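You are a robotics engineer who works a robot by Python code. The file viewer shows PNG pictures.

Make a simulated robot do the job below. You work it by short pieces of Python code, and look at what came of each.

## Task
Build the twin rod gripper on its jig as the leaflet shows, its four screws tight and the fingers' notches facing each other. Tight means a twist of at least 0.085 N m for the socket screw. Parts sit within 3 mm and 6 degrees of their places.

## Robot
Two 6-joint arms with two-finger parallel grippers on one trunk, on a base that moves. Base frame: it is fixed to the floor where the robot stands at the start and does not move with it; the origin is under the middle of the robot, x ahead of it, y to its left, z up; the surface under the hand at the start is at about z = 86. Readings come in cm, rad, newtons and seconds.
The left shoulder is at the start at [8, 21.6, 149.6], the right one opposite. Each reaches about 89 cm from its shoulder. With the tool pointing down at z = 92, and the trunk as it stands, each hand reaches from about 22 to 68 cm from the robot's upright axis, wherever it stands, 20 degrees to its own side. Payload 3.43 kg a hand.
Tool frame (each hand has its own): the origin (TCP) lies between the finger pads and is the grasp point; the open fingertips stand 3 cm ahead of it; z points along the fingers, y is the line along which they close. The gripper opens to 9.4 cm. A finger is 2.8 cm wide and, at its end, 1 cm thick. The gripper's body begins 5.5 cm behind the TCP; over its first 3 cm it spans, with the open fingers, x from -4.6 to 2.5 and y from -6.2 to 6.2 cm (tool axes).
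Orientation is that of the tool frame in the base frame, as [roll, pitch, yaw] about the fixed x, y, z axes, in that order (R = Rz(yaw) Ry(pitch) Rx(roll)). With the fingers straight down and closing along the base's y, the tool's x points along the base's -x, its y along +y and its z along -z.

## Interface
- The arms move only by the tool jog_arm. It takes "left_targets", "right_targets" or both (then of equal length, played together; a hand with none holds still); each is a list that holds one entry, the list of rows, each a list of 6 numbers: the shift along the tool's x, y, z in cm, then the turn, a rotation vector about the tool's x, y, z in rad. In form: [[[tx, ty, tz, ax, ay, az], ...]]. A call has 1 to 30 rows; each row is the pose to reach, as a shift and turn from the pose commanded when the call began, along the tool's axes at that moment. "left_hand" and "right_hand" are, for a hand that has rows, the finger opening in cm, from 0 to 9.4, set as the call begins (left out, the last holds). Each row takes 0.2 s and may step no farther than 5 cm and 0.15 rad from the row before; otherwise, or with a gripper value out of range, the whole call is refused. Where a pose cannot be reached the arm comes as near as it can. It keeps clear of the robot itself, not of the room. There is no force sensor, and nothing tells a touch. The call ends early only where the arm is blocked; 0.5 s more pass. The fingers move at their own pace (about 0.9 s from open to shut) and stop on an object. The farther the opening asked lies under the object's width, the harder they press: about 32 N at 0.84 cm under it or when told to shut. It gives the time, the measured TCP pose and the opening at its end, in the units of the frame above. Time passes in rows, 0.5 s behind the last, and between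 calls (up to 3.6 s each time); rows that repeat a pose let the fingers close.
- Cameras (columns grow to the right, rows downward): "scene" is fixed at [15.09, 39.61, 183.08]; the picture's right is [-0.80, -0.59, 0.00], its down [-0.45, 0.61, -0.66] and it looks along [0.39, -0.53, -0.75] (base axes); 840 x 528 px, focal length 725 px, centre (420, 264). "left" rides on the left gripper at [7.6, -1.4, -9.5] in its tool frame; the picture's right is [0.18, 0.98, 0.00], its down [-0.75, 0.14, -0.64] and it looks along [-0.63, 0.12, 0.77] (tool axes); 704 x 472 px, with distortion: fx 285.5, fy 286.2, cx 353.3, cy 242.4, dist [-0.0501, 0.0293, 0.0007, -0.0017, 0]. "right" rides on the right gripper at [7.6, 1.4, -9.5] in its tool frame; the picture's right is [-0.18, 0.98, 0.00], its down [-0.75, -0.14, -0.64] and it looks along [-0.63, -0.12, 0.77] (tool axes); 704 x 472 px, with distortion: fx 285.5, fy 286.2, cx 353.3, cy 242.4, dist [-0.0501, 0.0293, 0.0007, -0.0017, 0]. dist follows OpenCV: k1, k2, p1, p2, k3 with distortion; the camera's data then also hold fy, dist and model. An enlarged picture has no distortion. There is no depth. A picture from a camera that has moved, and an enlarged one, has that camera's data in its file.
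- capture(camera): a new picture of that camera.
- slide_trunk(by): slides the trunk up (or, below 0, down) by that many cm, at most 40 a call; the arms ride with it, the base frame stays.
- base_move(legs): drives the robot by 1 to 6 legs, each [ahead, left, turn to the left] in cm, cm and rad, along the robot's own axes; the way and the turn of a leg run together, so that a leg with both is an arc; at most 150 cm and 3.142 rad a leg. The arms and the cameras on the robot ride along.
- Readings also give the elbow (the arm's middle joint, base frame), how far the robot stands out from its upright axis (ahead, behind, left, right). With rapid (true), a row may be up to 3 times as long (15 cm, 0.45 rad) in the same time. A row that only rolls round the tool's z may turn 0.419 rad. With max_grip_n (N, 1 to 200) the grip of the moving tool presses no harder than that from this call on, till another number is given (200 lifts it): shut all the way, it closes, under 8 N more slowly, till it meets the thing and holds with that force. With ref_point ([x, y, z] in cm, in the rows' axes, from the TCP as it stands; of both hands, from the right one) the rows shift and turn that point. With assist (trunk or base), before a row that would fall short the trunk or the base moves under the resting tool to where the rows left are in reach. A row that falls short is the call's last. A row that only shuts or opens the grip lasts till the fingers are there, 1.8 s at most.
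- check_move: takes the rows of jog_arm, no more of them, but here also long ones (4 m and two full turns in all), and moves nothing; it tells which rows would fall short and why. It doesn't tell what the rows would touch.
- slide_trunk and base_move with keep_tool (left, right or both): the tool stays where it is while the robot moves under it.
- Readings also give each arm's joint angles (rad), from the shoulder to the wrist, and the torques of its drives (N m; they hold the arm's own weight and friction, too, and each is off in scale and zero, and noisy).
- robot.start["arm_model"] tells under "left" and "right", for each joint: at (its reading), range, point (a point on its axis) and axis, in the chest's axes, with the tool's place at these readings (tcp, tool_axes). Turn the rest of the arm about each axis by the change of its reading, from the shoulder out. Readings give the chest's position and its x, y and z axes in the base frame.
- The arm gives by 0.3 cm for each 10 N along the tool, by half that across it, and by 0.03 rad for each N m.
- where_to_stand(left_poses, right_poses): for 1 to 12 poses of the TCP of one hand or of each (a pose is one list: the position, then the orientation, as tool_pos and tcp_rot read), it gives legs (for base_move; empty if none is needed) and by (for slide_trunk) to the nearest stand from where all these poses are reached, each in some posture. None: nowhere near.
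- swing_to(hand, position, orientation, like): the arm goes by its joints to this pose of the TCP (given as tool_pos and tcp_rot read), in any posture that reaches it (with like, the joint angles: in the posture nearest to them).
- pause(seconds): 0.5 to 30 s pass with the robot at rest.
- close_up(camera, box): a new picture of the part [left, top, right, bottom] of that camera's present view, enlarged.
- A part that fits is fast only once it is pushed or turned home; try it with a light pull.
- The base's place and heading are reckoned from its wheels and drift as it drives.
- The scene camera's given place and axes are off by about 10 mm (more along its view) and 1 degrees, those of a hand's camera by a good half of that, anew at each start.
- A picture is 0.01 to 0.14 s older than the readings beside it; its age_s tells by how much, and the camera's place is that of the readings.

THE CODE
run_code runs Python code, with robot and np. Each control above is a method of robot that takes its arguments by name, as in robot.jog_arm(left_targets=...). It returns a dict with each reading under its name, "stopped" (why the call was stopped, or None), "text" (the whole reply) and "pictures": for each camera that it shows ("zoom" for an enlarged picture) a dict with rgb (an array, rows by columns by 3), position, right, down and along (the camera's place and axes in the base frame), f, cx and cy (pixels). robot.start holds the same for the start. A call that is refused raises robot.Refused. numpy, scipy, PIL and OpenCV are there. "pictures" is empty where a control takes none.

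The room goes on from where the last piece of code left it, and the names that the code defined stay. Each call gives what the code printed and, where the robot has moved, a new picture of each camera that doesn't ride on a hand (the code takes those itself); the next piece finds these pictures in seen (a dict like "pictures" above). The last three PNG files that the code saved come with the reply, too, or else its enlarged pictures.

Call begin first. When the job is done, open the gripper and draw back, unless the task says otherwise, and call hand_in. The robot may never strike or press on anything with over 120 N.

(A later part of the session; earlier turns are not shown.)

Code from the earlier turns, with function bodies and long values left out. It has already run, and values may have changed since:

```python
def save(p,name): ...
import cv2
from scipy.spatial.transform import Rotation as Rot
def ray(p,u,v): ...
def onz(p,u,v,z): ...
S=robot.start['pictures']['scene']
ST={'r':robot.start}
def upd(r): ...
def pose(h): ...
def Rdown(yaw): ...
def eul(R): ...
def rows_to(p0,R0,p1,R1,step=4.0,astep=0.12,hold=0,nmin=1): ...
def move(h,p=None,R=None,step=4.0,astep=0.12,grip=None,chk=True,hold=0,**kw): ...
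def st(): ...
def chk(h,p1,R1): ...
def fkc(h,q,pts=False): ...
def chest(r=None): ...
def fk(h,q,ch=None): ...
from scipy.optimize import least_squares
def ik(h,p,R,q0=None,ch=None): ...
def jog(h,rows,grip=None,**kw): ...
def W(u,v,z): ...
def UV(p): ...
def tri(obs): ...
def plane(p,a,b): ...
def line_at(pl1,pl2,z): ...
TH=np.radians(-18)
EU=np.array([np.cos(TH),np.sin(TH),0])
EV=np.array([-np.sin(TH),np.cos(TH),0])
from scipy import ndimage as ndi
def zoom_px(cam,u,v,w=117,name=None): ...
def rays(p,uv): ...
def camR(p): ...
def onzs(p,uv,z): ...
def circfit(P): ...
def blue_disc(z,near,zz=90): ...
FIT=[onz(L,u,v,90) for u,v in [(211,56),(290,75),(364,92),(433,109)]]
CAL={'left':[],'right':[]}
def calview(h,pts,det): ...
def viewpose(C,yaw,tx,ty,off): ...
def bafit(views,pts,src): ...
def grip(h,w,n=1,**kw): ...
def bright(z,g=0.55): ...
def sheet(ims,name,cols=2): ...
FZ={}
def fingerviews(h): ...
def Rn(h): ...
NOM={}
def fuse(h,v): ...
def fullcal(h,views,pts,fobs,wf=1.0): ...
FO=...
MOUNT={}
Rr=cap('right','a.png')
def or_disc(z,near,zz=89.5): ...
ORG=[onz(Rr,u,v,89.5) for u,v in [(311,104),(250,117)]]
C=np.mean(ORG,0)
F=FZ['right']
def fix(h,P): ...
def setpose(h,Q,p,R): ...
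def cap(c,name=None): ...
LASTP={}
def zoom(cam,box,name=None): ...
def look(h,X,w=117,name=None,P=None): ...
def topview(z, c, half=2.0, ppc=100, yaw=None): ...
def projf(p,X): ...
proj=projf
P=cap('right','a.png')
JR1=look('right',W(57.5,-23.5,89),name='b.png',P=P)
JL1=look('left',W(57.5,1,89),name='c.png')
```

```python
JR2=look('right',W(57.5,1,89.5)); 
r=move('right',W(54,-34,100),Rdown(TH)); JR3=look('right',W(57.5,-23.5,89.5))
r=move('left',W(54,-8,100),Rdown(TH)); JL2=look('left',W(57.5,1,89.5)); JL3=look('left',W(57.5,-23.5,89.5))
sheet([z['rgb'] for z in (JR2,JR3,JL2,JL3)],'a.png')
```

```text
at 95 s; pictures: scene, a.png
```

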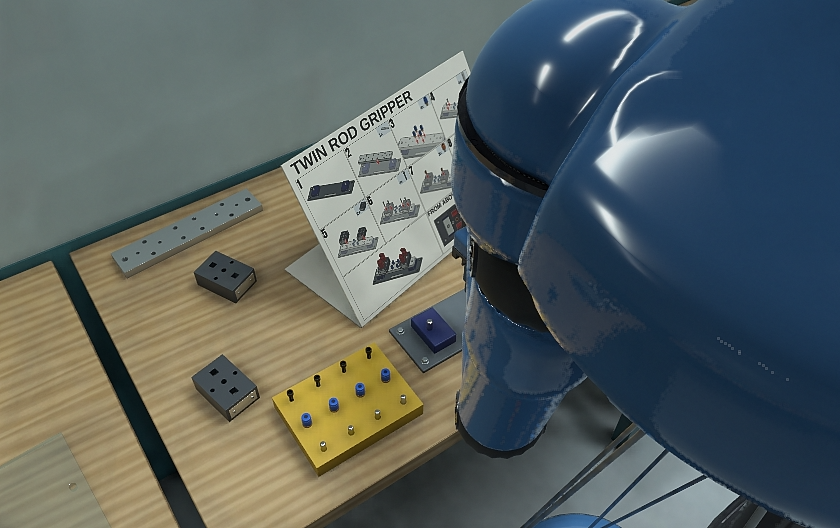

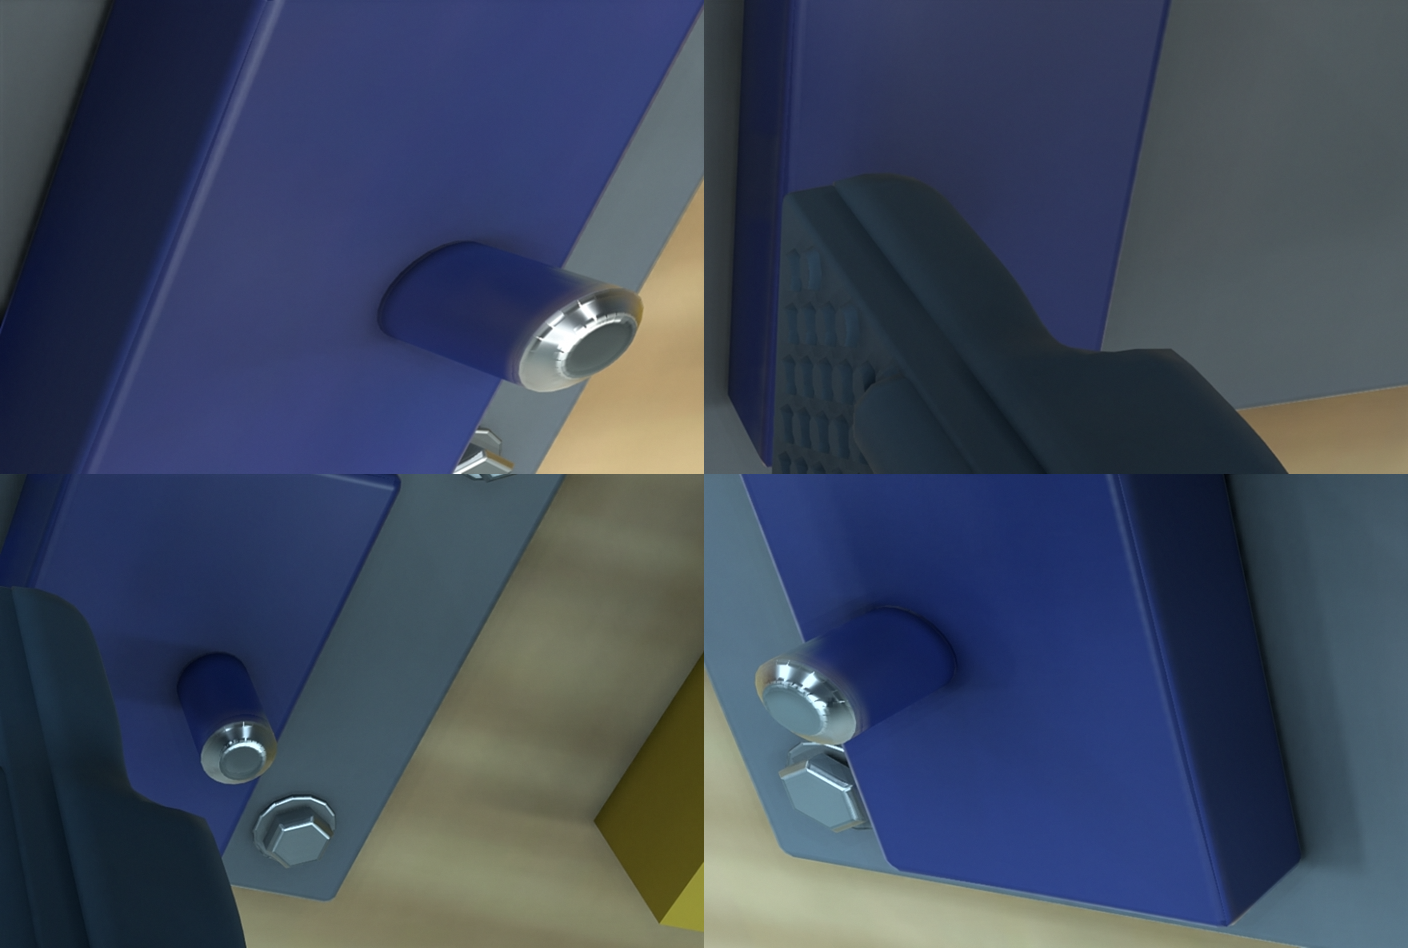

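```python
def T(obs):
    X,e=tri(obs); print(UV(X),e); return X
PINL=T([(JL1,149,280),(JL2,242,761-474),(JR2,600,347)]); T([(JL1,149,280),(JL2,242,761-474)])
PINR=T([(JR1,166,324),(JL3,795-704,712-474)])
print('spacing',np.linalg.norm(PINL-PINR),'angle',np.degrees(np.arctan2(*(PINL-PINR)[[1,0]]))-90)
# support top corner (right support, far inner)
T([(JR1,487,433),(JL3,1226-704,922-474)])
# pin base centres
T([(JL1,207,216),(JL2,214,688-474),(JR2,440,292)])
```

```text
[57.628 -0.749 91.025] [0.112, 0.088, 0.113]
[57.661 -0.775 90.864] [0.064, 0.064]
[ 57.379 -25.508  90.745] [0.043, 0.043]
spacing 24.761813713829447 angle -18.57548508948689
[ 60.654 -22.564  88.76 ] [0.008, 0.008]
[57.629 -0.749 89.138] [0.128, 0.081, 0.092]
at 95 s; pictures: none, as the robot has not moved
```

```python
o,d=ray(S,281,163); t=(74.3-o[0])/d[0]; print('leaflet top',UV(o+t*d))
def bpose():
    x,y,a=ST['r']['robot x, y, heading']; return UV(np.array([x,y,0]))[:2],a
def base_to(u,v,head,**kw):
    x,y,a=ST['r']['robot x, y, heading']; d=W(u,v,0)[:2]-[x,y]
    ah,lf=d@[np.cos(a),np.sin(a)],d@[-np.sin(a),np.cos(a)]
    legs=[]
    if np.hypot(ah,lf)>0.3: legs.append([float(ah),float(lf),0.])
    if abs(head-a)>0.005: legs.append([0.,0.,float(head-a)])
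    r=upd(robot.base_move(legs=legs,**kw)); print('base',bpose(),r['stopped']); return r
r=move('right',W(48,-43,102),Rdown(TH))
r=move('left',W(54,27,102),Rdown(TH))
r=move('left',W(70,28,102),Rdown(TH))
r=base_to(15,18,TH,keep_tool='left'); print(r['text'])
```

```text
leaflet top [ 73.473  14.314 118.52 ]
base (array([14.923, 17.887]), -0.309) None
time_s: 105.1
left_tool_pos: [75.33, 5.04, 102.28]
left_tcp_rot: [3.137, 0.003, 2.832]
left_grip_width: 3.07
left_joint angles: [-0.243, 0.384, 0.0, 1.471, -0.003, -1.852, 0.241]
left_joint torques: [-0.48, 15.68, 0.42, 7.6, 0.29, -0.09, 0.06]
left_elbow: [48.19, 21.77, 116.96]
right_tool_pos: [39.82, -33.79, 102.06]
right_tcp_rot: [-3.141, 0.002, 2.825]
right_grip_width: 9.39
right_joint angles: [0.572, -0.115, 0.0, 2.103, 0.0, -1.983, -0.569]
right_joint torques: [-0.58, 9.31, -0.33, 8.17, -0.06, 0.08, -0.01]
right_elbow: [20.39, -10.06, 113.17]
trunk travel left (down, up): [-82.7, 1.3]
robot x, y, heading: [19.72, 12.4, -0.309]
stands out: [59.8, 38.8, 34.2, 44.1]
chest position: [19.79, 12.37, 149.66]
chest axes: [[0.9518, -0.3066, -0.0002], [0.3066, 0.9518, 0.0005], [0.0, -0.0005, 1.0]]
at 105 s; pictures: scene
```

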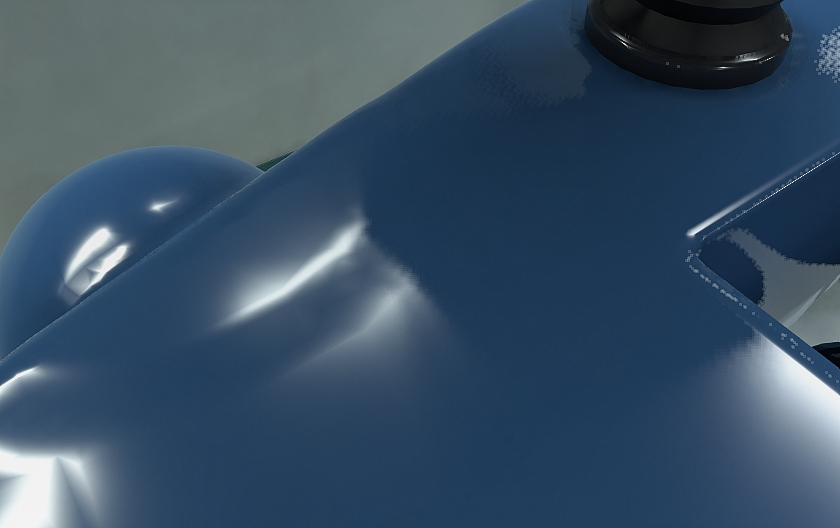

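```python
r=move('left',W(73,29,102),Rdown(TH),grip=9.4)
r=base_to(15,18,TH-np.radians(56),keep_tool='left'); st()
r=move('left',W(86,27,101),Rdown(TH)); P=cap('left','a.png'); print(UV(pose('left')[0]))
```

```text
base (array([14.806, 17.891]), -1.339) None
time_s 114.7
left_tool_pos [78.08, 2.45, 101.98]
left_tcp_rot [-3.137, 0.004, 2.782]
left_grip_width 9.36
left_joint angles [1.136, 0.047, 0.0, 1.92, 0.003, -1.965, -0.159]
right_tool_pos [-9.34, -28.77, 102.09]
right_tcp_rot [-3.139, 0.004, 1.803]
right_grip_width 9.39
right_joint angles [0.572, -0.115, 0.0, 2.103, 0.0, -1.983, -0.569]
robot x, y, heading [19.61, 12.44, -1.339]
stands out [38.6, 40.1, 59.5, 44.1]
chest position [19.63, 12.55, 149.59]
[ 85.955  26.898 100.59 ]
at 116 s; pictures: scene, a.png
```

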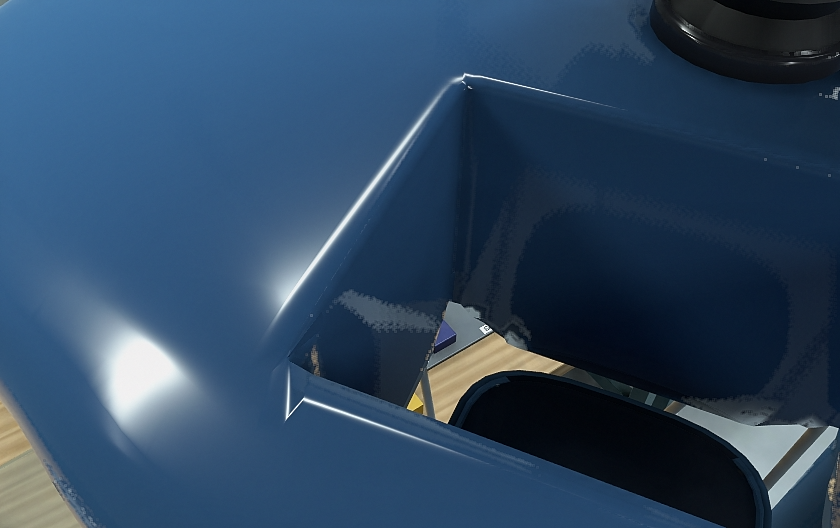

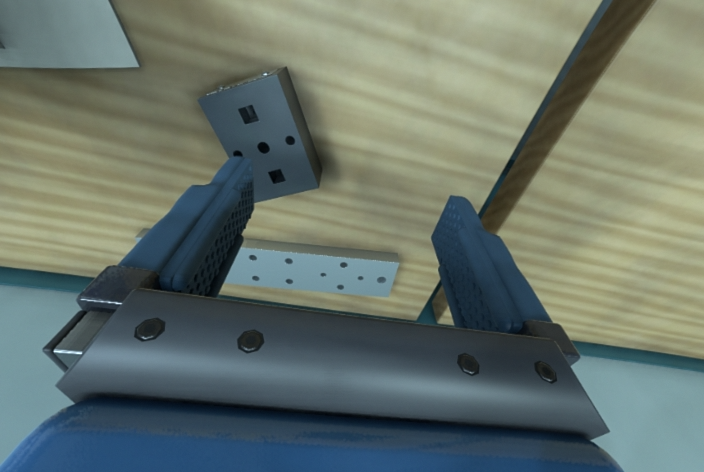

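```python
for n,(u,v,z) in dict(endhole=(381,280,87.2),c1=(253,257,87.2),c2=(288,261,87.2),c3=(255,278,87.2),c4=(289,281,87.2),k1=(399,262,87.2),k2=(390,296,87.2),blk=(264,147,89),leaf=(139,67,86.1),back=(20,268,86),back2=(680,356,86)).items(): print(n,UV(onz(P,u,v,z)))
for n,(u,v,z) in dict(endhole=(127.5,261,87.2),blk=(224,271,89),leaf=(286,270,86.1),e1=(320,520,86),e2=(600,345,86),back=(150,220,86)).items(): print('scene',n,UV(onz(S,u,v,z)))
print('shoulder',UV(chest()[0]+chest()[1]@np.array([7.96,21.56,0])))
```

```text
endhole [101.887  33.236  87.2  ]
c1 [100.974  18.805  87.2  ]
c2 [100.858  22.561  87.2  ]
c3 [104.289  18.903  87.2  ]
c4 [104.048  22.796  87.2  ]
k1 [98.753 34.471 87.2  ]
k2 [104.441  35.01   87.2  ]
blk [87.656 20.569 89.   ]
leaf [84.517 10.968 86.1  ]
back [109.093  -8.819  86.   ]
back2 [111.48  85.86  86.  ]
scene endhole [100.69   35.193  87.2  ]
scene blk [87.06  22.756 89.   ]
scene leaf [83.54  13.164 86.1  ]
scene e1 [41.382 30.965 86.   ]
scene e2 [ 39.929 -20.499  86.   ]
scene back [109.382  27.925  86.   ]
shoulder [ 37.356  22.469 149.587]
at 116 s; pictures: none, as the robot has not moved
```

```python
r=move('left',W(84,27,101),Rdown(TH))
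r=base_to(19.5,19.5,ST['r']['robot x, y, heading'][2]); 
p,R=pose('left'); print(UV(p))
r=move('left',W(97,25,101),Rdown(TH))
r=upd(robot.slide_trunk(by=-4)); print(UV(pose('left')[0]))
P=cap('left','a.png'); print('shoulder',UV(chest()[0]+chest()[1]@np.array([7.96,21.56,0])))
```

```text
base (array([19.776, 19.422]), -1.333) None
[ 88.837  28.707 100.8  ]
[96.668 25.058 97.24 ]
shoulder [ 41.944  24.037 145.521]
at 121 s; pictures: scene, a.png
```

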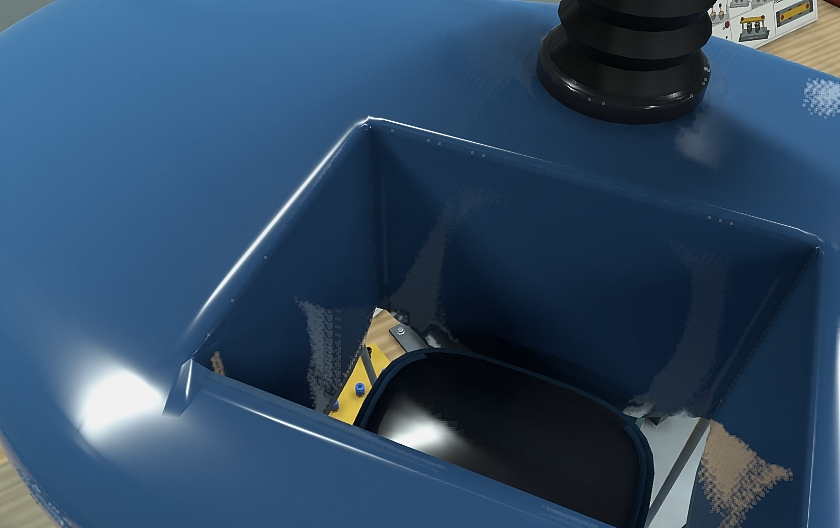

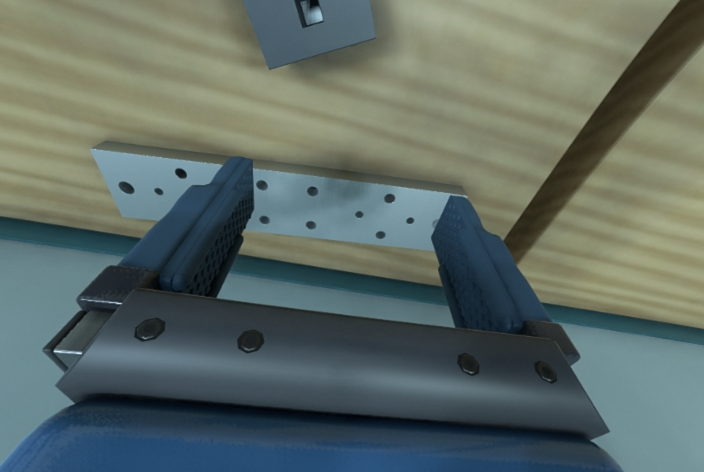

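```python
def samp(im,uv):
    uv=uv.astype(np.float32); return cv2.remap(im,uv[...,0],uv[...,1],cv2.INTER_LINEAR,borderMode=cv2.BORDER_REPLICATE)
def findcirc(z,c,r,search=0.4,dr=0.06,sign=1,ax=None,chan=None,arc=None,ret=False):
    """circle of about radius r in the plane through c (normal z). sign=1: darker inside, 0: either."""
    c=np.array(c,float); e1,e2=(EU,EV) if ax is None else ax
    im=z['rgb'].astype(np.float32); g=np.log(im.mean(2)+8) if chan is None else chan(im).astype(np.float32)
    g=cv2.GaussianBlur(g,(0,0),0.9)
    ppc=100; n=int((r+search+dr+0.1)*ppc); a=np.arange(-n,n+1)/ppc
    X=c+a[:,None,None]*e1+a[None,:,None]*e2
    uv=projf(z,X.reshape(-1,3)).reshape(2*n+1,2*n+1,2); tv=samp(g,uv)
    H,Wd=g.shape; val=((uv[...,0]>1)&(uv[...,0]<Wd-2)&(uv[...,1]>1)&(uv[...,1]<H-2))
    g1=cv2.Sobel(tv,cv2.CV_32F,0,1,ksize=3)/8*val; g2=cv2.Sobel(tv,cv2.CV_32F,1,0,ksize=3)/8*val
    mag=np.hypot(g1,g2); s0=np.percentile(mag,90)+1e-4; w=1/(mag+s0); h1=cv2.GaussianBlur((g1*w).astype(np.float32),(0,0),1); h2=cv2.GaussianBlur((g2*w).astype(np.float32),(0,0),1)
    th=np.linspace(0,2*np.pi,72,endpoint=False) if arc is None else np.linspace(arc[0],arc[1],48)
    cs,sn=np.cos(th),np.sin(th); m=int(search*ppc); best=(-9,)
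    for rr in np.arange(r-dr,r+dr+1e-6,0.01):
        sc=np.zeros((2*m+1,2*m+1),np.float32)
        for k in range(len(th)):
            i=n+int(round(rr*ppc*cs[k])); j=n+int(round(rr*ppc*sn[k]))
            d=h1[i-m:i+m+1,j-m:j+m+1]*cs[k]+h2[i-m:i+m+1,j-m:j+m+1]*sn[k]
            sc+=np.abs(d) if sign==0 else np.maximum(sign*d,-0.1)
        i,j=np.unravel_index(sc.argmax(),sc.shape)
        if sc[i,j]/len(th)>best[0]: best=(sc[i,j]/len(th),(i-m)/ppc,(j-m)/ppc,rr)
    sc,a0,b0,r0=best; t=np.arange(-0.03,0.0301,0.003)
    for it in range(2):
        A=a0+(r0+t)[None]*cs[:,None]; B=b0+(r0+t)[None]*sn[:,None]; q=np.stack([B*ppc+n,A*ppc+n],-1)
        d=samp(g1.astype(np.float32),q)*cs[:,None]+samp(g2.astype(np.float32),q)*sn[:,None]; d=np.abs(d) if sign==0 else sign*d
        k=d.argmax(1); ok=(k>0)&(k<len(t)-1)&(d.max(1)>0.25*np.median(d.max(1)))
        if ok.sum()<10: return None
        pa,pb=A[np.arange(len(k)),k][ok],B[np.arange(len(k)),k][ok]
        s=least_squares(lambda x:np.hypot(pa-x[0],pb-x[1])-x[2],[a0,b0,r0],loss='cauchy',f_scale=0.005); a0,b0,r0=s.x
    inl=(np.abs(s.fun)<0.012).sum()/len(th); X=c+a0*e1+b0*e2
    return dict(X=X,r=r0,sc=float(sc),inl=float(inl),xy=rays(z,projf(z,X))[0])
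r=move('left',W(103.5,21,97),Rdown(TH)); P=cap('left','a.png'); print(UV(pose('left')[0]))
```

```text
[103.761  20.476  97.02 ]
at 123 s; pictures: scene, a.png
```

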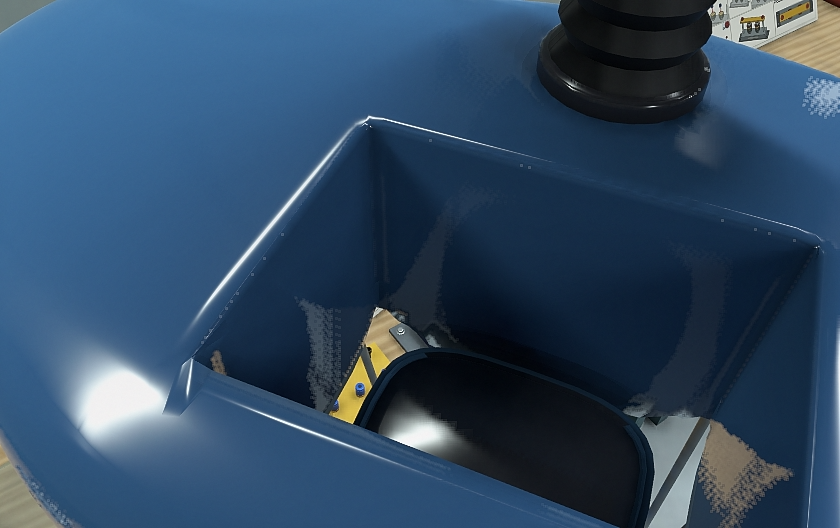

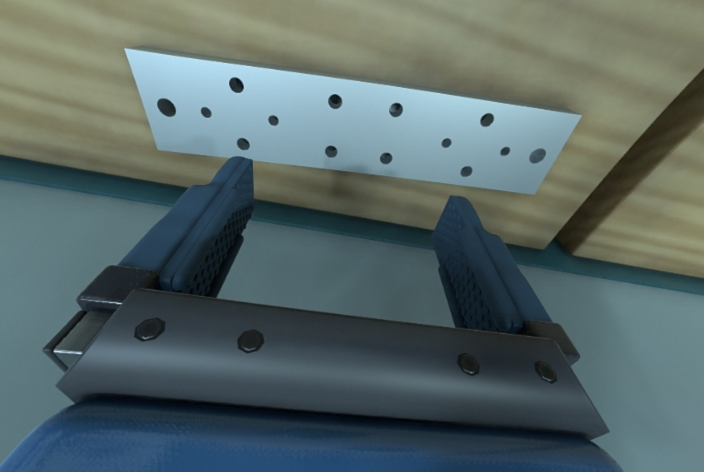

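```python
def looks(h,pts,w=160,P=None):
    """zoomed pictures covering pts; all share one camera pose"""
    P=P or cap(h); uv=projf(P,pts); out=[None]*len(pts); hh=w*472/704
    todo=[i for i in range(len(pts)) if 8<uv[i,0]<696 and 8<uv[i,1]<330]
    while todo:
        i0=min(todo,key=lambda i:uv[i,0]); grp=[i0]
        for i in sorted(todo,key=lambda i:np.linalg.norm(uv[i]-uv[i0])):
            g=uv[grp+[i]]; sp=g.max(0)-g.min(0)
            if i!=i0 and sp[0]<w-50 and sp[1]<hh-45: grp.append(i)
        g=uv[grp]; c=(g.max(0)+g.min(0))/2; z=zoom_px(h,c[0],c[1],w); z=setpose(h,z,P['tp'],P['tR'])
        for i in grp: out[i]=z; todo.remove(i)
    return P,out
HN=['eR','sR2','dRn','dRf','sR1','fRn','fRf','fLn','fLf','sL1','dLn','dLf','sL2','eL']
px=[(166,107),(206,112),(236,85),(243,144),(273,120),(335,101),(331,151),(396,110),(386,158),(446,143),(487,120),(466,171),(505,151),(538,156)]
HR=[{'e':.52,'s':.32,'d':.42,'f':.42}[n[0]] for n in HN]
H0=np.array([onz(P,u,v,87.2) for u,v in px])
def holeview(h,pts,rad,search=0.3,w=160,**kw):
    P,zs=looks(h,pts,w); res={}
    for i,z in enumerate(zs):
        if z is None: continue
        o=findcirc(z,pts[i],rad[i],search,**kw)
        if o is not None: res[i]=o
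    return dict(P=P,res=res,zs=zs)
V1=holeview('left',H0,HR)
for i,o in V1['res'].items(): print(HN[i],UV(o['X']),round(o['r'],3),round(o['sc'],2),round(o['inl'],2))
sheet([V1['zs'][i]['rgb'] for i in (0,5,9,13)],'a.png')
```

```text
eR [103.168   8.489  87.2  ] 0.551 0.9 1.0
sR2 [103.023  10.914  87.2  ] 0.331 0.92 1.0
dRn [101.079  12.927  87.2  ] 0.43 0.88 1.0
dRf [104.718  13.143  87.2  ] 0.431 0.88 1.0
sR1 [102.772  15.155  87.2  ] 0.33 0.88 1.0
fRn [100.925  18.901  87.2  ] 0.432 0.77 1.0
fRf [104.16   19.092  87.2  ] 0.431 0.82 1.0
fLn [100.697  22.74   87.2  ] 0.432 0.78 1.0
fLf [103.931  22.933  87.2  ] 0.431 0.83 1.0
sL1 [102.084  26.678  87.2  ] 0.331 0.89 1.0
dLn [100.137  28.692  87.2  ] 0.431 0.9 1.0
dLf [103.777  28.91   87.2  ] 0.431 0.87 1.0
sL2 [101.83   30.923  87.2  ] 0.33 0.89 1.0
eL [101.687  33.348  87.2  ] 0.555 0.77 0.96
at 123 s; pictures: a.png
```

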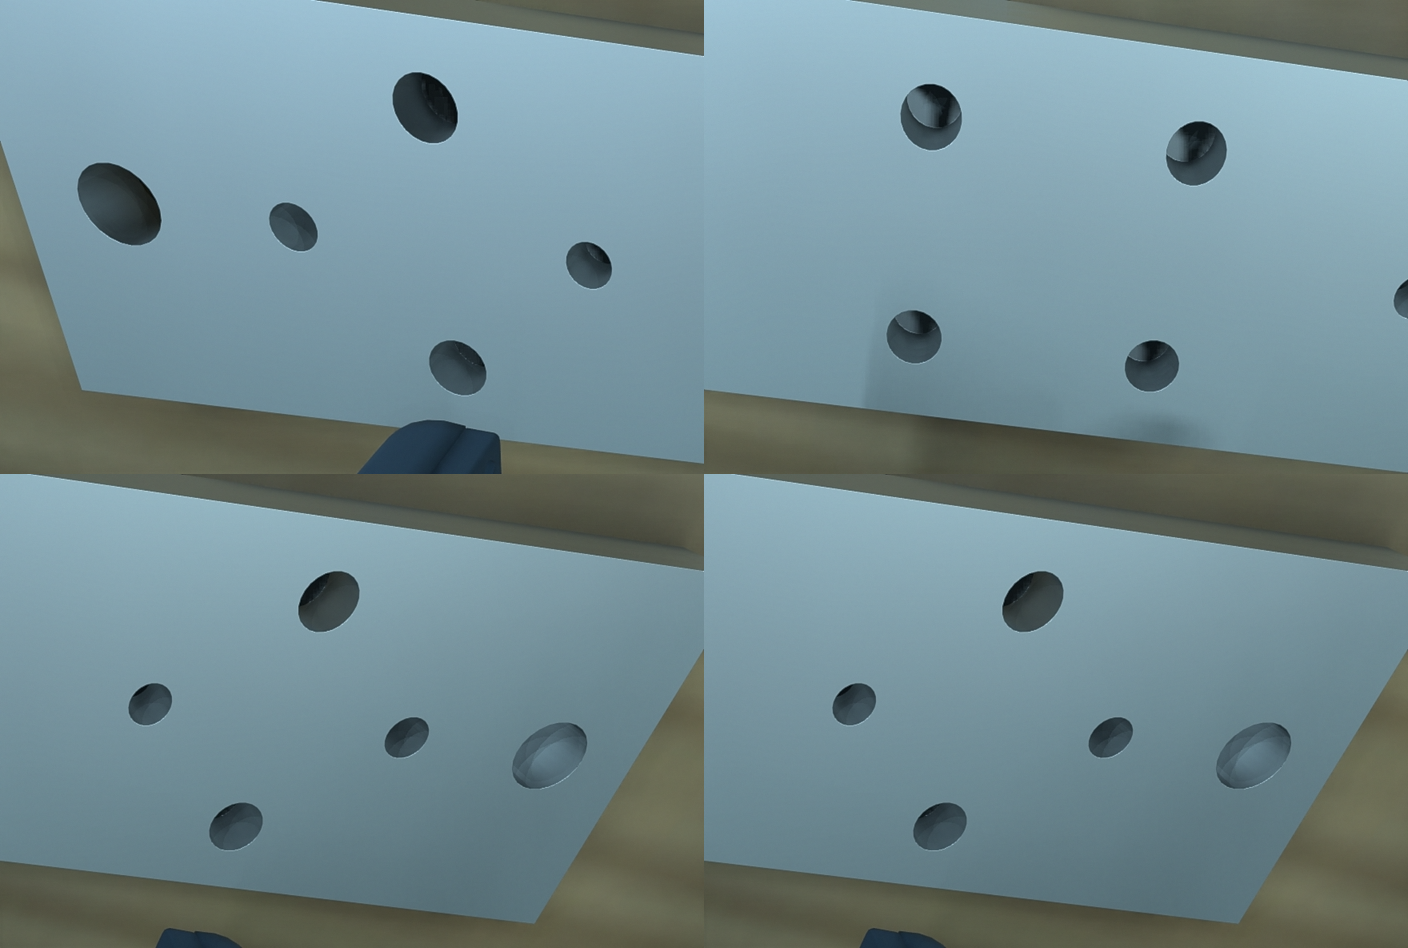

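```python
# plate frame: x across (away), y along (left), z up, origin at the middle of the top face
PM=np.array([[0,-12.3,0],[0,-9.9,0],[-1.8,-7.8,0],[1.8,-7.8,0],[0,-5.7,0],[-1.6,-1.9,0],[1.6,-1.9,0],[-1.6,1.9,0],[1.6,1.9,0],[0,5.7,0],[-1.8,7.8,0],[1.8,7.8,0],[0,9.9,0],[0,12.3,0]],float)
HR=[{'e':.546,'s':.326,'d':.426,'f':.426}[n[0]] for n in HN]
def Rz(a): return Rot.from_euler('z',a).as_matrix()
def fitobj(Vs,M,c0,R0,tilt=0.003,pr=True,zprior=None):
    if isinstance(Vs,dict): Vs=[Vs]
    def f(x):
        R=Rot.from_rotvec(x[3:]).as_matrix()@R0; out=[]
        for V in Vs:
            P=V['P']; Rc=camR(P)
            for i,o in V['res'].items():
                if o['inl']<0.6: continue
                c=Rc.T@(x[:3]+R@M[i]-P['position']); out+=list((c[:2]-o['xy']*c[2])/0.005)
        return np.array(out+list(x[3:5]/tilt)+([] if zprior is None else [(x[2]-zprior[0])/zprior[1]]))
    s=least_squares(f,np.r_[c0,0,0,0],loss='soft_l1',f_scale=2); R=Rot.from_rotvec(s.x[3:]).as_matrix()@R0
    if pr: print('obj',UV(s.x[:3]),'rpy deg',np.degrees(Rot.from_matrix(Rz(-TH)@R).as_euler('xyz')),'rms mm %.3f n %d'%(np.sqrt(np.mean(s.fun**2))*0.05,len(s.fun)//2-1))
    return s.x[:3],R
PC,PR=fitobj(V1,PM,H0.mean(0),Rz(TH),tilt=0.02)
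for u,v in [(124,47),(582,115),(535,195),(157,150)]: print(PR.T@(onz(P,u,v,PC[2])-PC))
z=V1['zs'][13]; print(PR.T@(onz(z,1239-704,922-474,PC[2])-PC)); z=V1['zs'][0]; print(PR.T@(onz(z,82,390,PC[2])-PC))
look('left',PC+PR@[-2.8,-13.6,0],name='a.png');
```

```text
obj [102.352  20.896  87.432] rpy deg [ 0.015 -0.033  3.418] rms mm 0.006 n 14
[ -2.947 -13.67    0.005]
[-2.91  13.686 -0.002]
[ 2.928 13.78  -0.005]
[  2.911 -13.742   0.002]
[ 2.877 13.71  -0.005]
[  2.906 -13.689   0.002]
at 123 s; pictures: a.png
```

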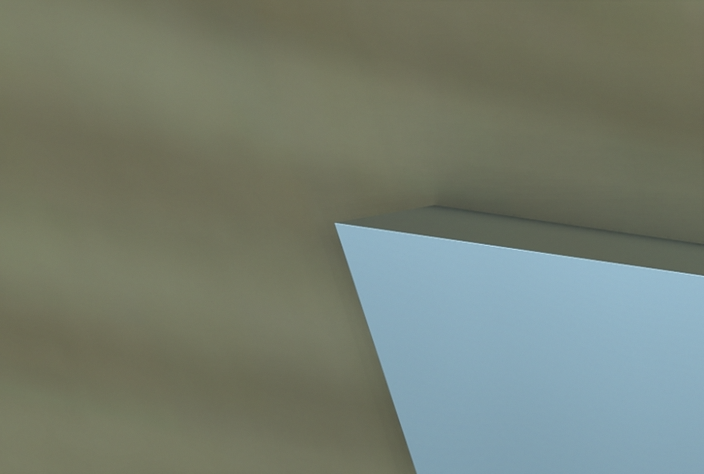

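```python
def onvert(z,u,v,X):
    o,d=ray(z,u,v); t=((X-o)[:2]@d[:2])/(d[:2]@d[:2]); Q=o+t*d; return Q[2],np.linalg.norm((Q-X)[:2])
z=look('left',PC+PR@[-2.8,-13.6,0]); Xc=onz(z,335,223,PC[2]); print(PC[2]-onvert(z,434,205,Xc)[0],onvert(z,434,205,Xc))
def yawof(R): return np.arctan2(R[1,0],R[0,0])
PY=yawof(PR)
r=move('left',PC+[0,0,8.5],Rdown(PY-np.pi/2),astep=0.14)
r=upd(robot.slide_trunk(by=-2.5)); st()
def pview(h,c,R,idx=None,search=0.3,M=None,rad=None,w=160,**kw):
    M=PM if M is None else M; rad=HR if rad is None else rad
    idx=list(range(len(M))) if idx is None else idx
    V=holeview(h,c+M[idx]@R.T,[rad[i] for i in idx],search,w,**kw)
    V['res']={idx[k]:o for k,o in V['res'].items()}; V['zs']={idx[k]:z for k,z in enumerate(V['zs'])}
    return V
V2=pview('left',PC,PR,[5,6,7,8,9,10,11],search=0.5); save(V2['P'],'a.png')
print({HN[i]:round(o['inl'],2) for i,o in V2['res'].items()})
PC2,PR2=fitobj(V2,PM,PC,PR)
q,e=ik('left',PC+[0,0,1.9],Rdown(PY-np.pi/2)); print(q,e)
```

```text
1.5820868815718114 (np.float64(85.84977235314642), np.float64(0.0022255841926341947))
time_s 126.7
left_tool_pos [103.82, -11.3, 93.58]
left_tcp_rot [-3.14, 0.001, 1.315]
left_grip_width 9.36
left_joint angles [0.977, 0.819, 0.0, 0.646, 0.002, -1.468, -1.466]
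right_tool_pos [-4.53, -28.65, 95.54]
right_tcp_rot [-3.14, 0.004, 1.798]
right_grip_width 9.39
right_joint angles [0.571, -0.115, 0.0, 2.101, 0.0, -1.983, -0.569]
robot x, y, heading [24.91, 12.65, -1.34]
stands out [47.0, 40.6, 77.6, 44.1]
chest position [24.57, 12.61, 143.1]
{'fRn': 1.0, 'fRf': 1.0, 'fLn': 1.0, 'fLf': 1.0, 'sL1': 1.0, 'dLn': 0.56, 'dLf': 1.0}
obj [102.197  20.95   87.462] rpy deg [0.02  0.019 3.408] rms mm 0.008 n 6
[ 0.97   0.963  0.     0.218 -0.    -1.167 -1.459] 0.4280603477915523
at 127 s; pictures: scene, a.png
```

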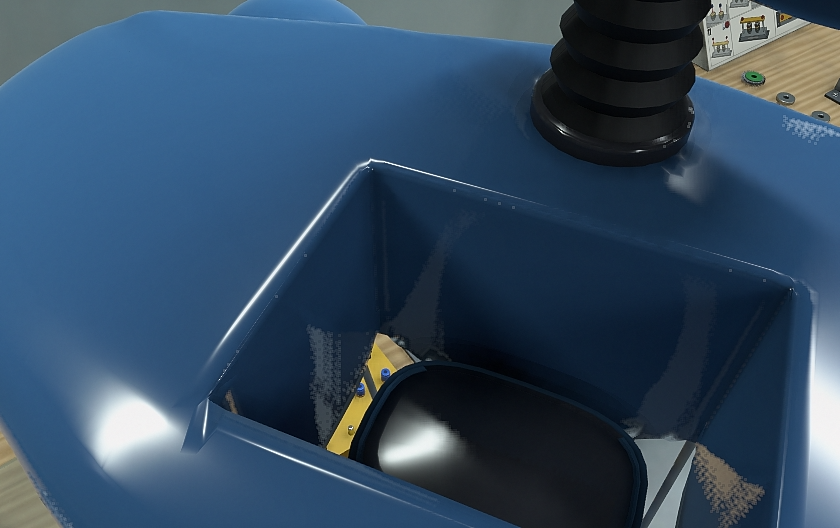

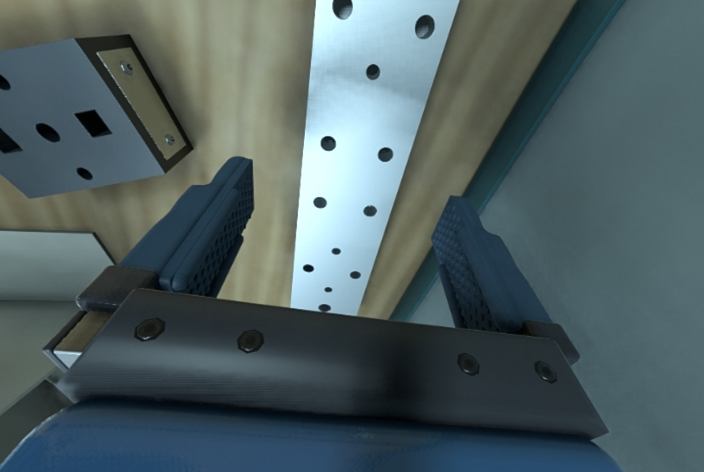

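```python
def relto(h,P,p,R=None,step=2.0,astep=0.1,hold=0,grip=None,**kw):
    R=P['tR'] if R is None else R
    return jog(h,rows_to(P['tp'],P['tR'],p,R,step,astep,hold),grip,**kw)
def rel(h,d,step=2.0,hold=0,grip=None,rot=None,**kw):
    p,R=pose(h); return jog(h,rows_to(p,R,p+np.array(d,float),R if rot is None else Rot.from_rotvec(rot).as_matrix()@R,step,0.1,hold),grip,**kw)
def intool(P,c,R=None):
    t=P['tR'].T@(c-P['tp'])
    return t if R is None else (t,P['tR'].T@R)
r=relto('left',V2['P'],np.r_[PC2[:2],94.5],Rdown(yawof(PR2)-np.pi/2),grip=8.0)
r=upd(robot.slide_trunk(by=-3.5))
V=pview('left',PC2,PR2,[5,6,7,8,9],search=0.5); PC2,PR2=fitobj(V,PM,PC2,PR2); print(intool(V['P'],PC2))
r=relto('left',V['P'],PC2+[0,0,1.8],Rdown(yawof(PR2)-np.pi/2),step=0.5)
V=pview('left',PC2,PR2,[4,5,6,7,8,9],search=0.5); PC2,PR2=fitobj(V,PM,PC2,PR2); t,Rr_=intool(V['P'],PC2,PR2); print(t,Rr_); save(V['P'],'a.png'); st()
```

```text
obj [102.17   20.887  87.494] rpy deg [-0.014  0.009  3.337] rms mm 0.007 n 5
[-0.011 -0.007  3.659]
obj [102.162  20.949  87.398] rpy deg [-0.049 -0.02   3.323] rms mm 0.006 n 6
[ 0.05  -0.084  1.718] [[-0.     1.    -0.001]
 [ 1.     0.    -0.001]
 [-0.001 -0.001 -1.   ]]
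time_s 129.8
left_tool_pos [103.7, -11.69, 89.07]
left_tcp_rot [-3.14, 0.001, 1.315]
left_grip_width 7.96
left_joint angles [0.97, 0.846, 0.0, 0.562, 0.002, -1.408, -1.461]
right_tool_pos [-4.48, -28.66, 92.03]
right_tcp_rot [-3.14, 0.004, 1.798]
right_grip_width 9.39
right_joint angles [0.572, -0.119, 0.0, 2.098, 0.0, -1.976, -0.569]
robot x, y, heading [24.91, 12.65, -1.34]
stands out [47.4, 40.6, 76.8, 44.1]
chest position [24.64, 12.64, 139.84]
at 130 s; pictures: scene, a.png
```

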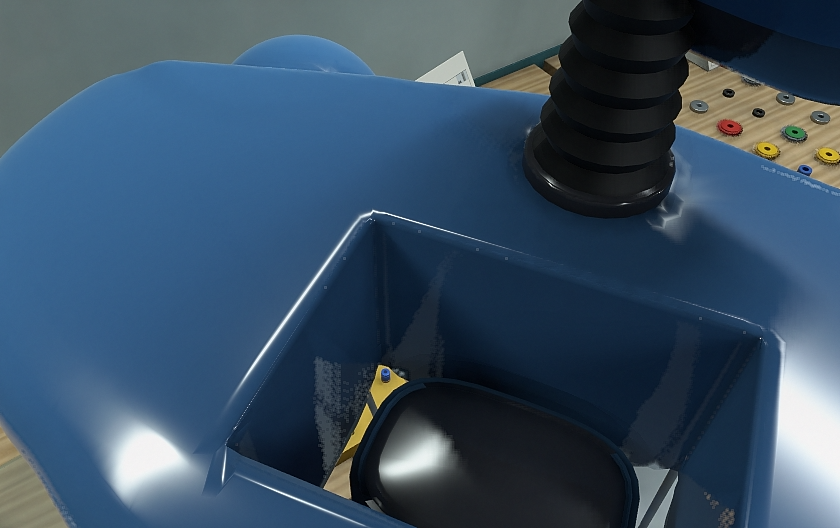

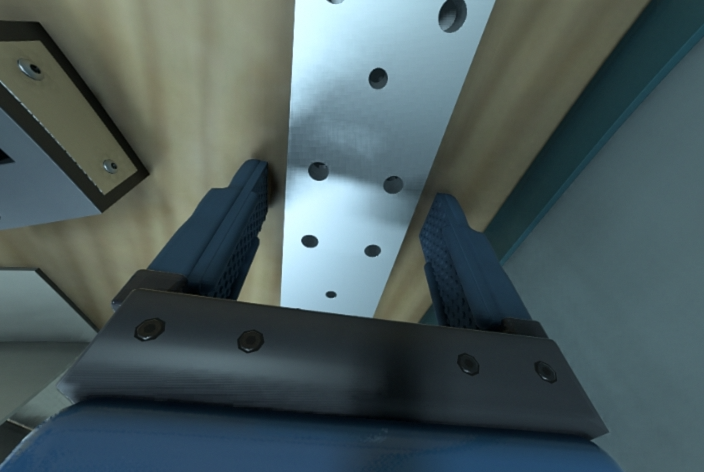

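```python
jog('left',[[0.03,-0.05,0,0,0,0]])
print(grip('left',6.1),grip('left',0))
tq0=ST['r']['left_joint torques']
rel('left',[0,0,2.0],step=0.5)
r=upd(robot.slide_trunk(by=3))
def inhand(h,t,Rr_,idx,M=None,rad=None,search=0.3,tilt=0.05,**kw):
    p,R=pose(h); V=pview(h,p+R@t,R@Rr_,idx,search,M,rad,**kw)
    c,Ro=fitobj(V,PM if M is None else M,p+R@t,R@Rr_,tilt=tilt); t2,R2=intool(V['P'],c,Ro)
    print('in hand',t2,np.degrees(Rot.from_matrix(R2@Rr_.T).as_rotvec())); return t2,R2,V
HT,HRot,V=inhand('left',t,Rr_,[4,5,6,7,8,9]); save(V['P'],'a.png')
print(tq0,ST['r']['left_joint torques'],ST['r']['left_grip_width'])
```

```text
6.07 5.77
obj [102.289  20.928  92.4  ] rpy deg [-0.09   0.047  3.329] rms mm 0.004 n 6
in hand [-0.011 -0.003  1.694] [-0.098 -0.057 -0.003]
[-1.59, 23.39, 0.44, 8.66, 0.37, 0.05, 0.03] [-0.79, 25.27, 0.35, 9.69, 0.29, -0.14, 0.1] 5.77
at 135 s; pictures: scene, a.png
```

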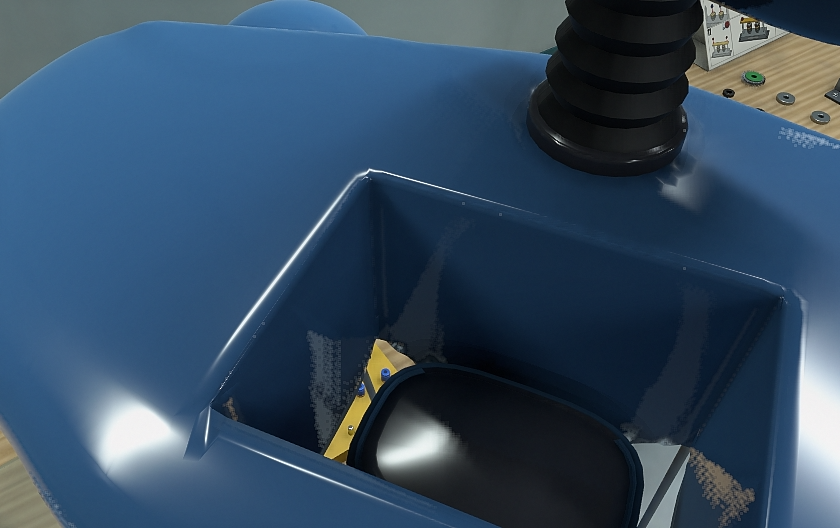

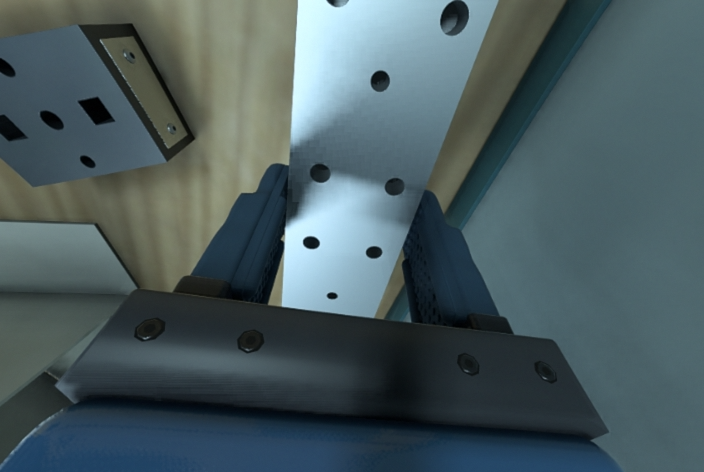

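```python
r=upd(robot.slide_trunk(by=6.7))
RP=Rdown(TH-np.pi/2)
r=move('left',W(97,31,101),RP,step=2)
r=move('left',W(77,31,101),RP,step=2)
r=base_to(15,18,ST['r']['robot x, y, heading'][2])
print(UV(pose('left')[0]))
r=base_to(15,18,TH,keep_tool='left'); st(); P=cap('left','a.png'); print(UV(pose('left')[0]))
```

```text
base (array([14.697, 17.677]), -1.337) None
[ 71.76   29.099 101.13 ]
base (array([15.183, 18.413]), -0.318) None
time_s 151.4
left_tool_pos [77.66, 5.22, 100.99]
left_tcp_rot [3.141, -0.003, 1.248]
left_grip_width 5.77
left_joint angles [-0.216, 0.428, 0.0, 1.381, -0.005, -1.806, -1.361]
right_tool_pos [40.05, -33.73, 101.76]
right_tcp_rot [-3.139, 0.002, 2.82]
right_grip_width 9.39
right_joint angles [0.572, -0.115, 0.0, 2.105, -0.002, -1.986, -0.569]
robot x, y, heading [20.13, 12.82, -0.318]
stands out [61.9, 39.2, 34.4, 44.1]
chest position [20.28, 12.68, 149.16]
[ 72.246  28.963 100.99 ]
at 151 s; pictures: scene, a.png
```

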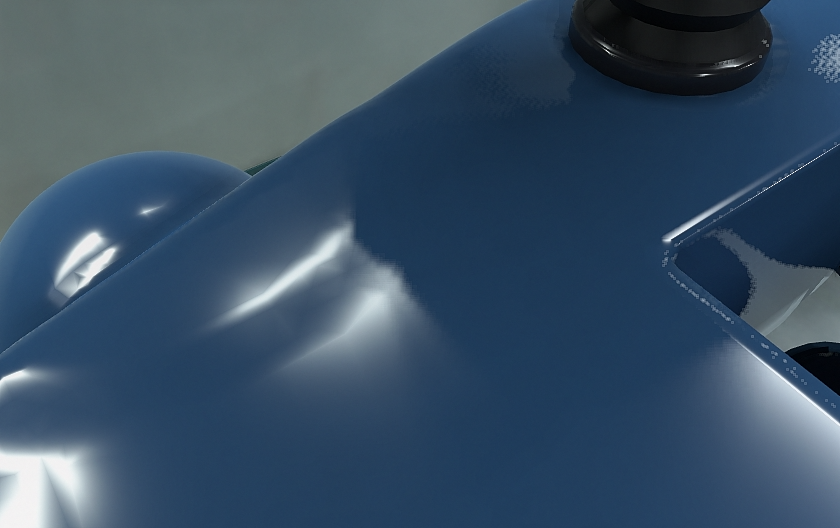

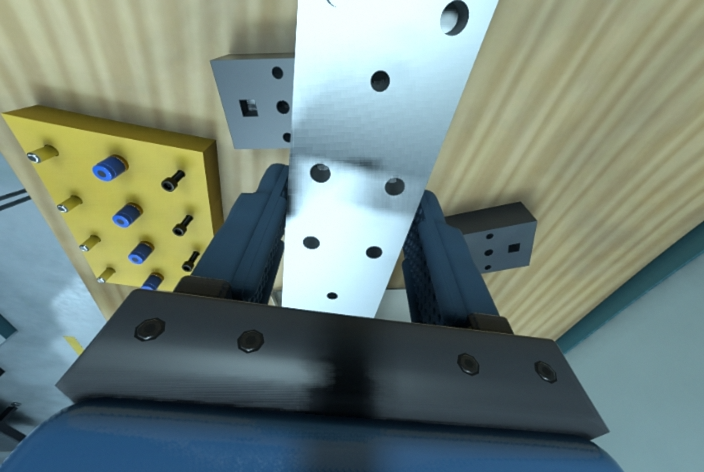

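```python
r=move('left',W(55,27,101),RP,step=2)
r=base_to(15.5,-6,ST['r']['robot x, y, heading'][2],keep_tool='left')
r=move('left',W(55,12,100),RP,step=2)
r=move('right',W(54,-28,100),Rdown(TH))
P=cap('right','a.png'); PL=cap('left','b.png'); st()
```

```text
base (array([15.937, -5.978]), -0.325) None
time_s 163.6
left_tool_pos [55.82, -5.48, 100.19]
left_tcp_rot [-3.14, 0.002, 1.257]
left_grip_width 5.77
left_joint angles [-0.117, -0.096, 0.0, 2.035, 0.002, -1.941, -1.45]
right_tool_pos [42.58, -42.74, 100.11]
right_tcp_rot [-3.14, 0.005, 2.827]
right_grip_width 9.39
right_joint angles [0.003, -0.131, 0.0, 2.065, -0.002, -1.929, -0.01]
robot x, y, heading [13.31, -10.59, -0.325]
stands out [43.8, 39.1, 36.8, 37.4]
chest position [13.39, -10.27, 149.18]
at 164 s; pictures: scene, a.png, b.png
```

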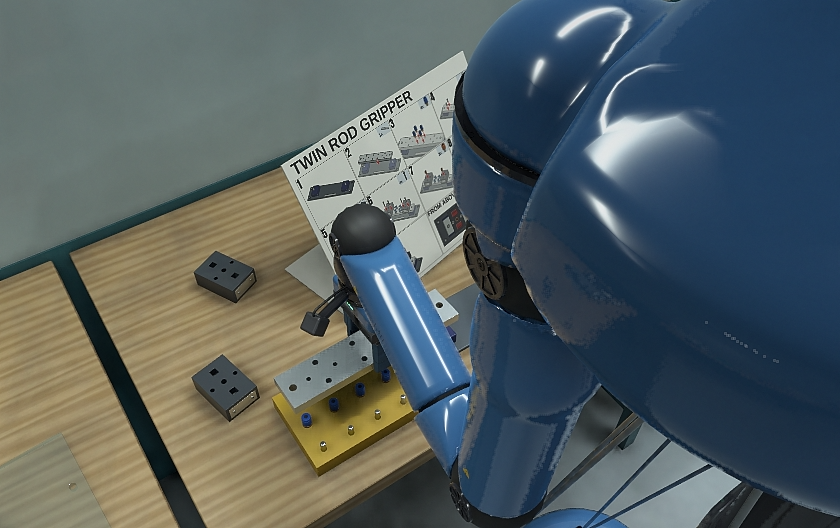

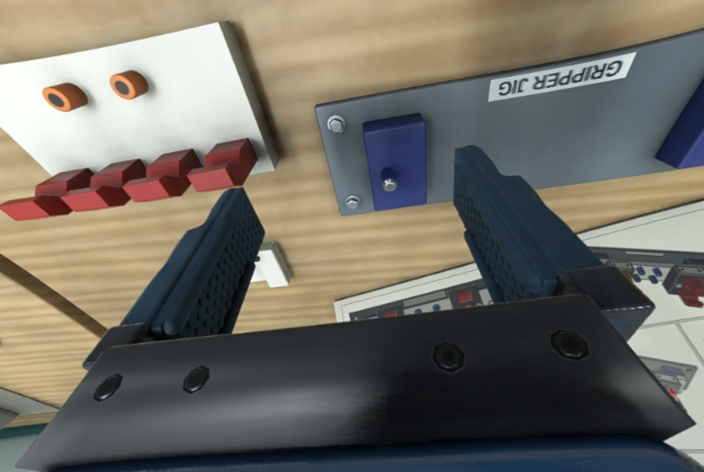

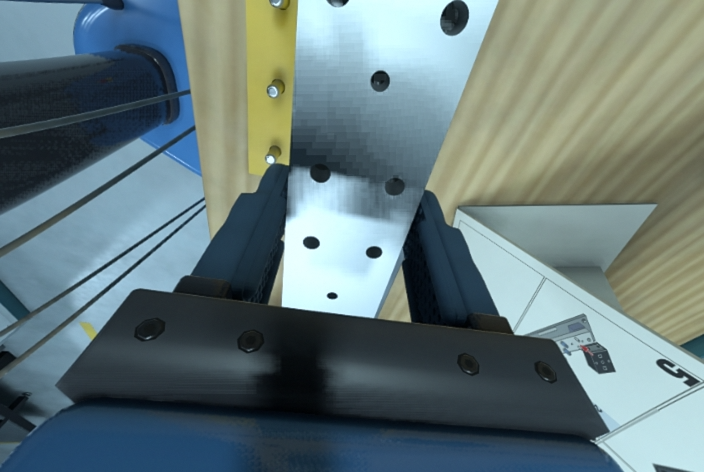

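```python
r=move('left',W(55,20,100),RP,step=2)
r=move('right',W(58,-15,100),Rdown(TH))
P=cap('right','a.png')
zr=look('right',PINR,P=P); zl=look('right',PINL,P=P)
sheet([zr['rgb'],zl['rgb']],'b.png')
```

```text
at 166 s; pictures: scene, a.png, b.png
```

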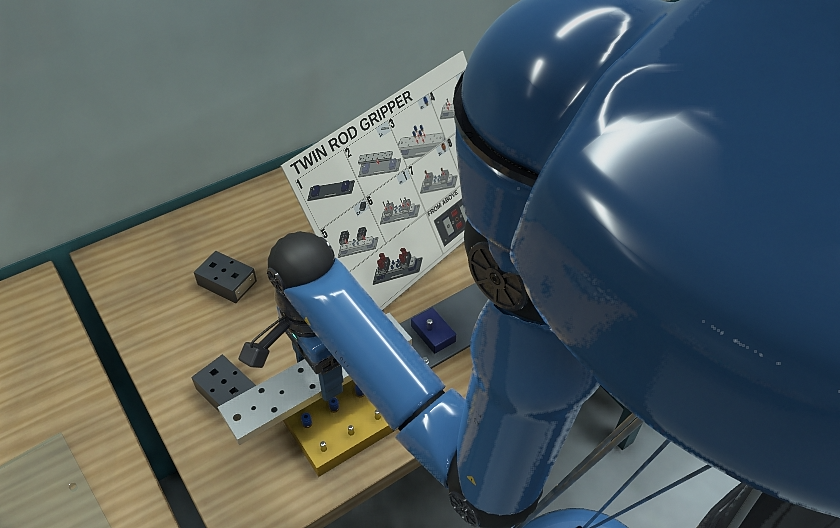

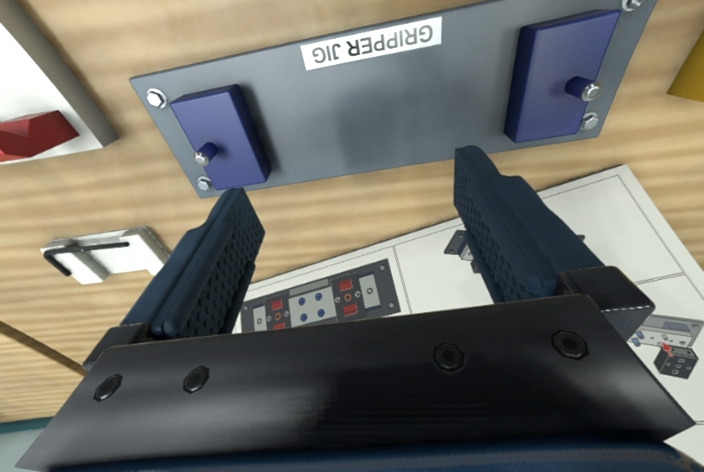

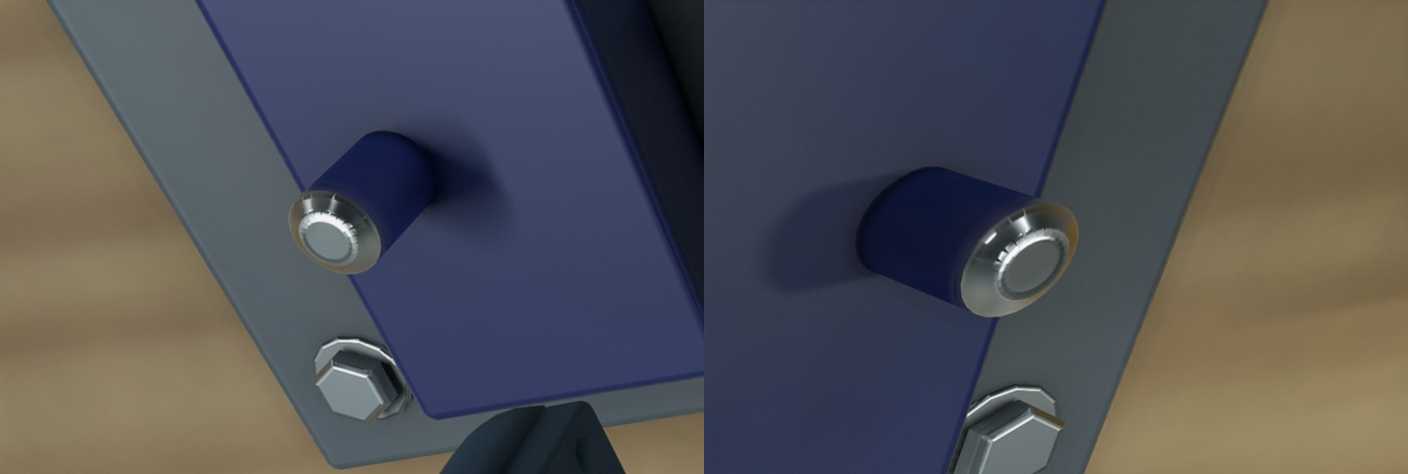

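```python
from scipy.optimize import brentq
zr=setpose('right',zr,P['tp'],P['tR']); zl=setpose('right',zl,P['tp'],P['tR'])
fz=lambda z:np.linalg.norm(onz(zr,327,241,z)-onz(zl,1032-704,266,z))-24.6
zt=brentq(fz,88,94); PINR,PINL=onz(zr,327,241,zt),onz(zl,1032-704,266,zt)
JC=(PINR+PINL)/2; JY=np.arctan2(*(PINL-PINR)[[1,0]])-np.pi/2
print(UV(PINR),UV(PINL),np.degrees(JY))
Pj=P
r=move('right',W(56,-30,101),Rdown(TH))
r=move('right',W(55,-31,100),Rdown(TH+np.radians(50)))
def place_pose(c,Ro,t,Rr_):
    R=Ro@Rr_.T; return c-R@t,R
p,R=place_pose(np.r_[JC[:2],zt+1.6+1.0],Rz(JY),HT,HRot)
r=move('left',p+[0,0,4]-EU*1.5,R,step=2)
r=move('left',p,R,step=1)
P=cap('right','a.png'); cap('left','b.png'); st()
```

```text
[ 57.233 -25.585  91.109] [57.827 -0.992 91.109] -19.382610104398125
time_s 175.0
left_tool_pos [50.73, -30.41, 95.61]
left_tcp_rot [-3.136, 0.004, 1.233]
left_grip_width 5.77
left_joint angles [-0.703, 0.25, 0.0, 1.471, 0.005, -1.721, -0.885]
right_tool_pos [42.7, -46.6, 99.76]
right_tcp_rot [-3.141, -0.001, -2.58]
right_grip_width 9.39
right_joint angles [0.115, -0.089, 0.0, 2.016, -0.002, -1.927, -1.0]
robot x, y, heading [13.31, -10.59, -0.325]
stands out [47.4, 39.1, 36.8, 37.4]
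chest position [13.36, -10.3, 149.11]
at 175 s; pictures: scene, a.png, b.png
```

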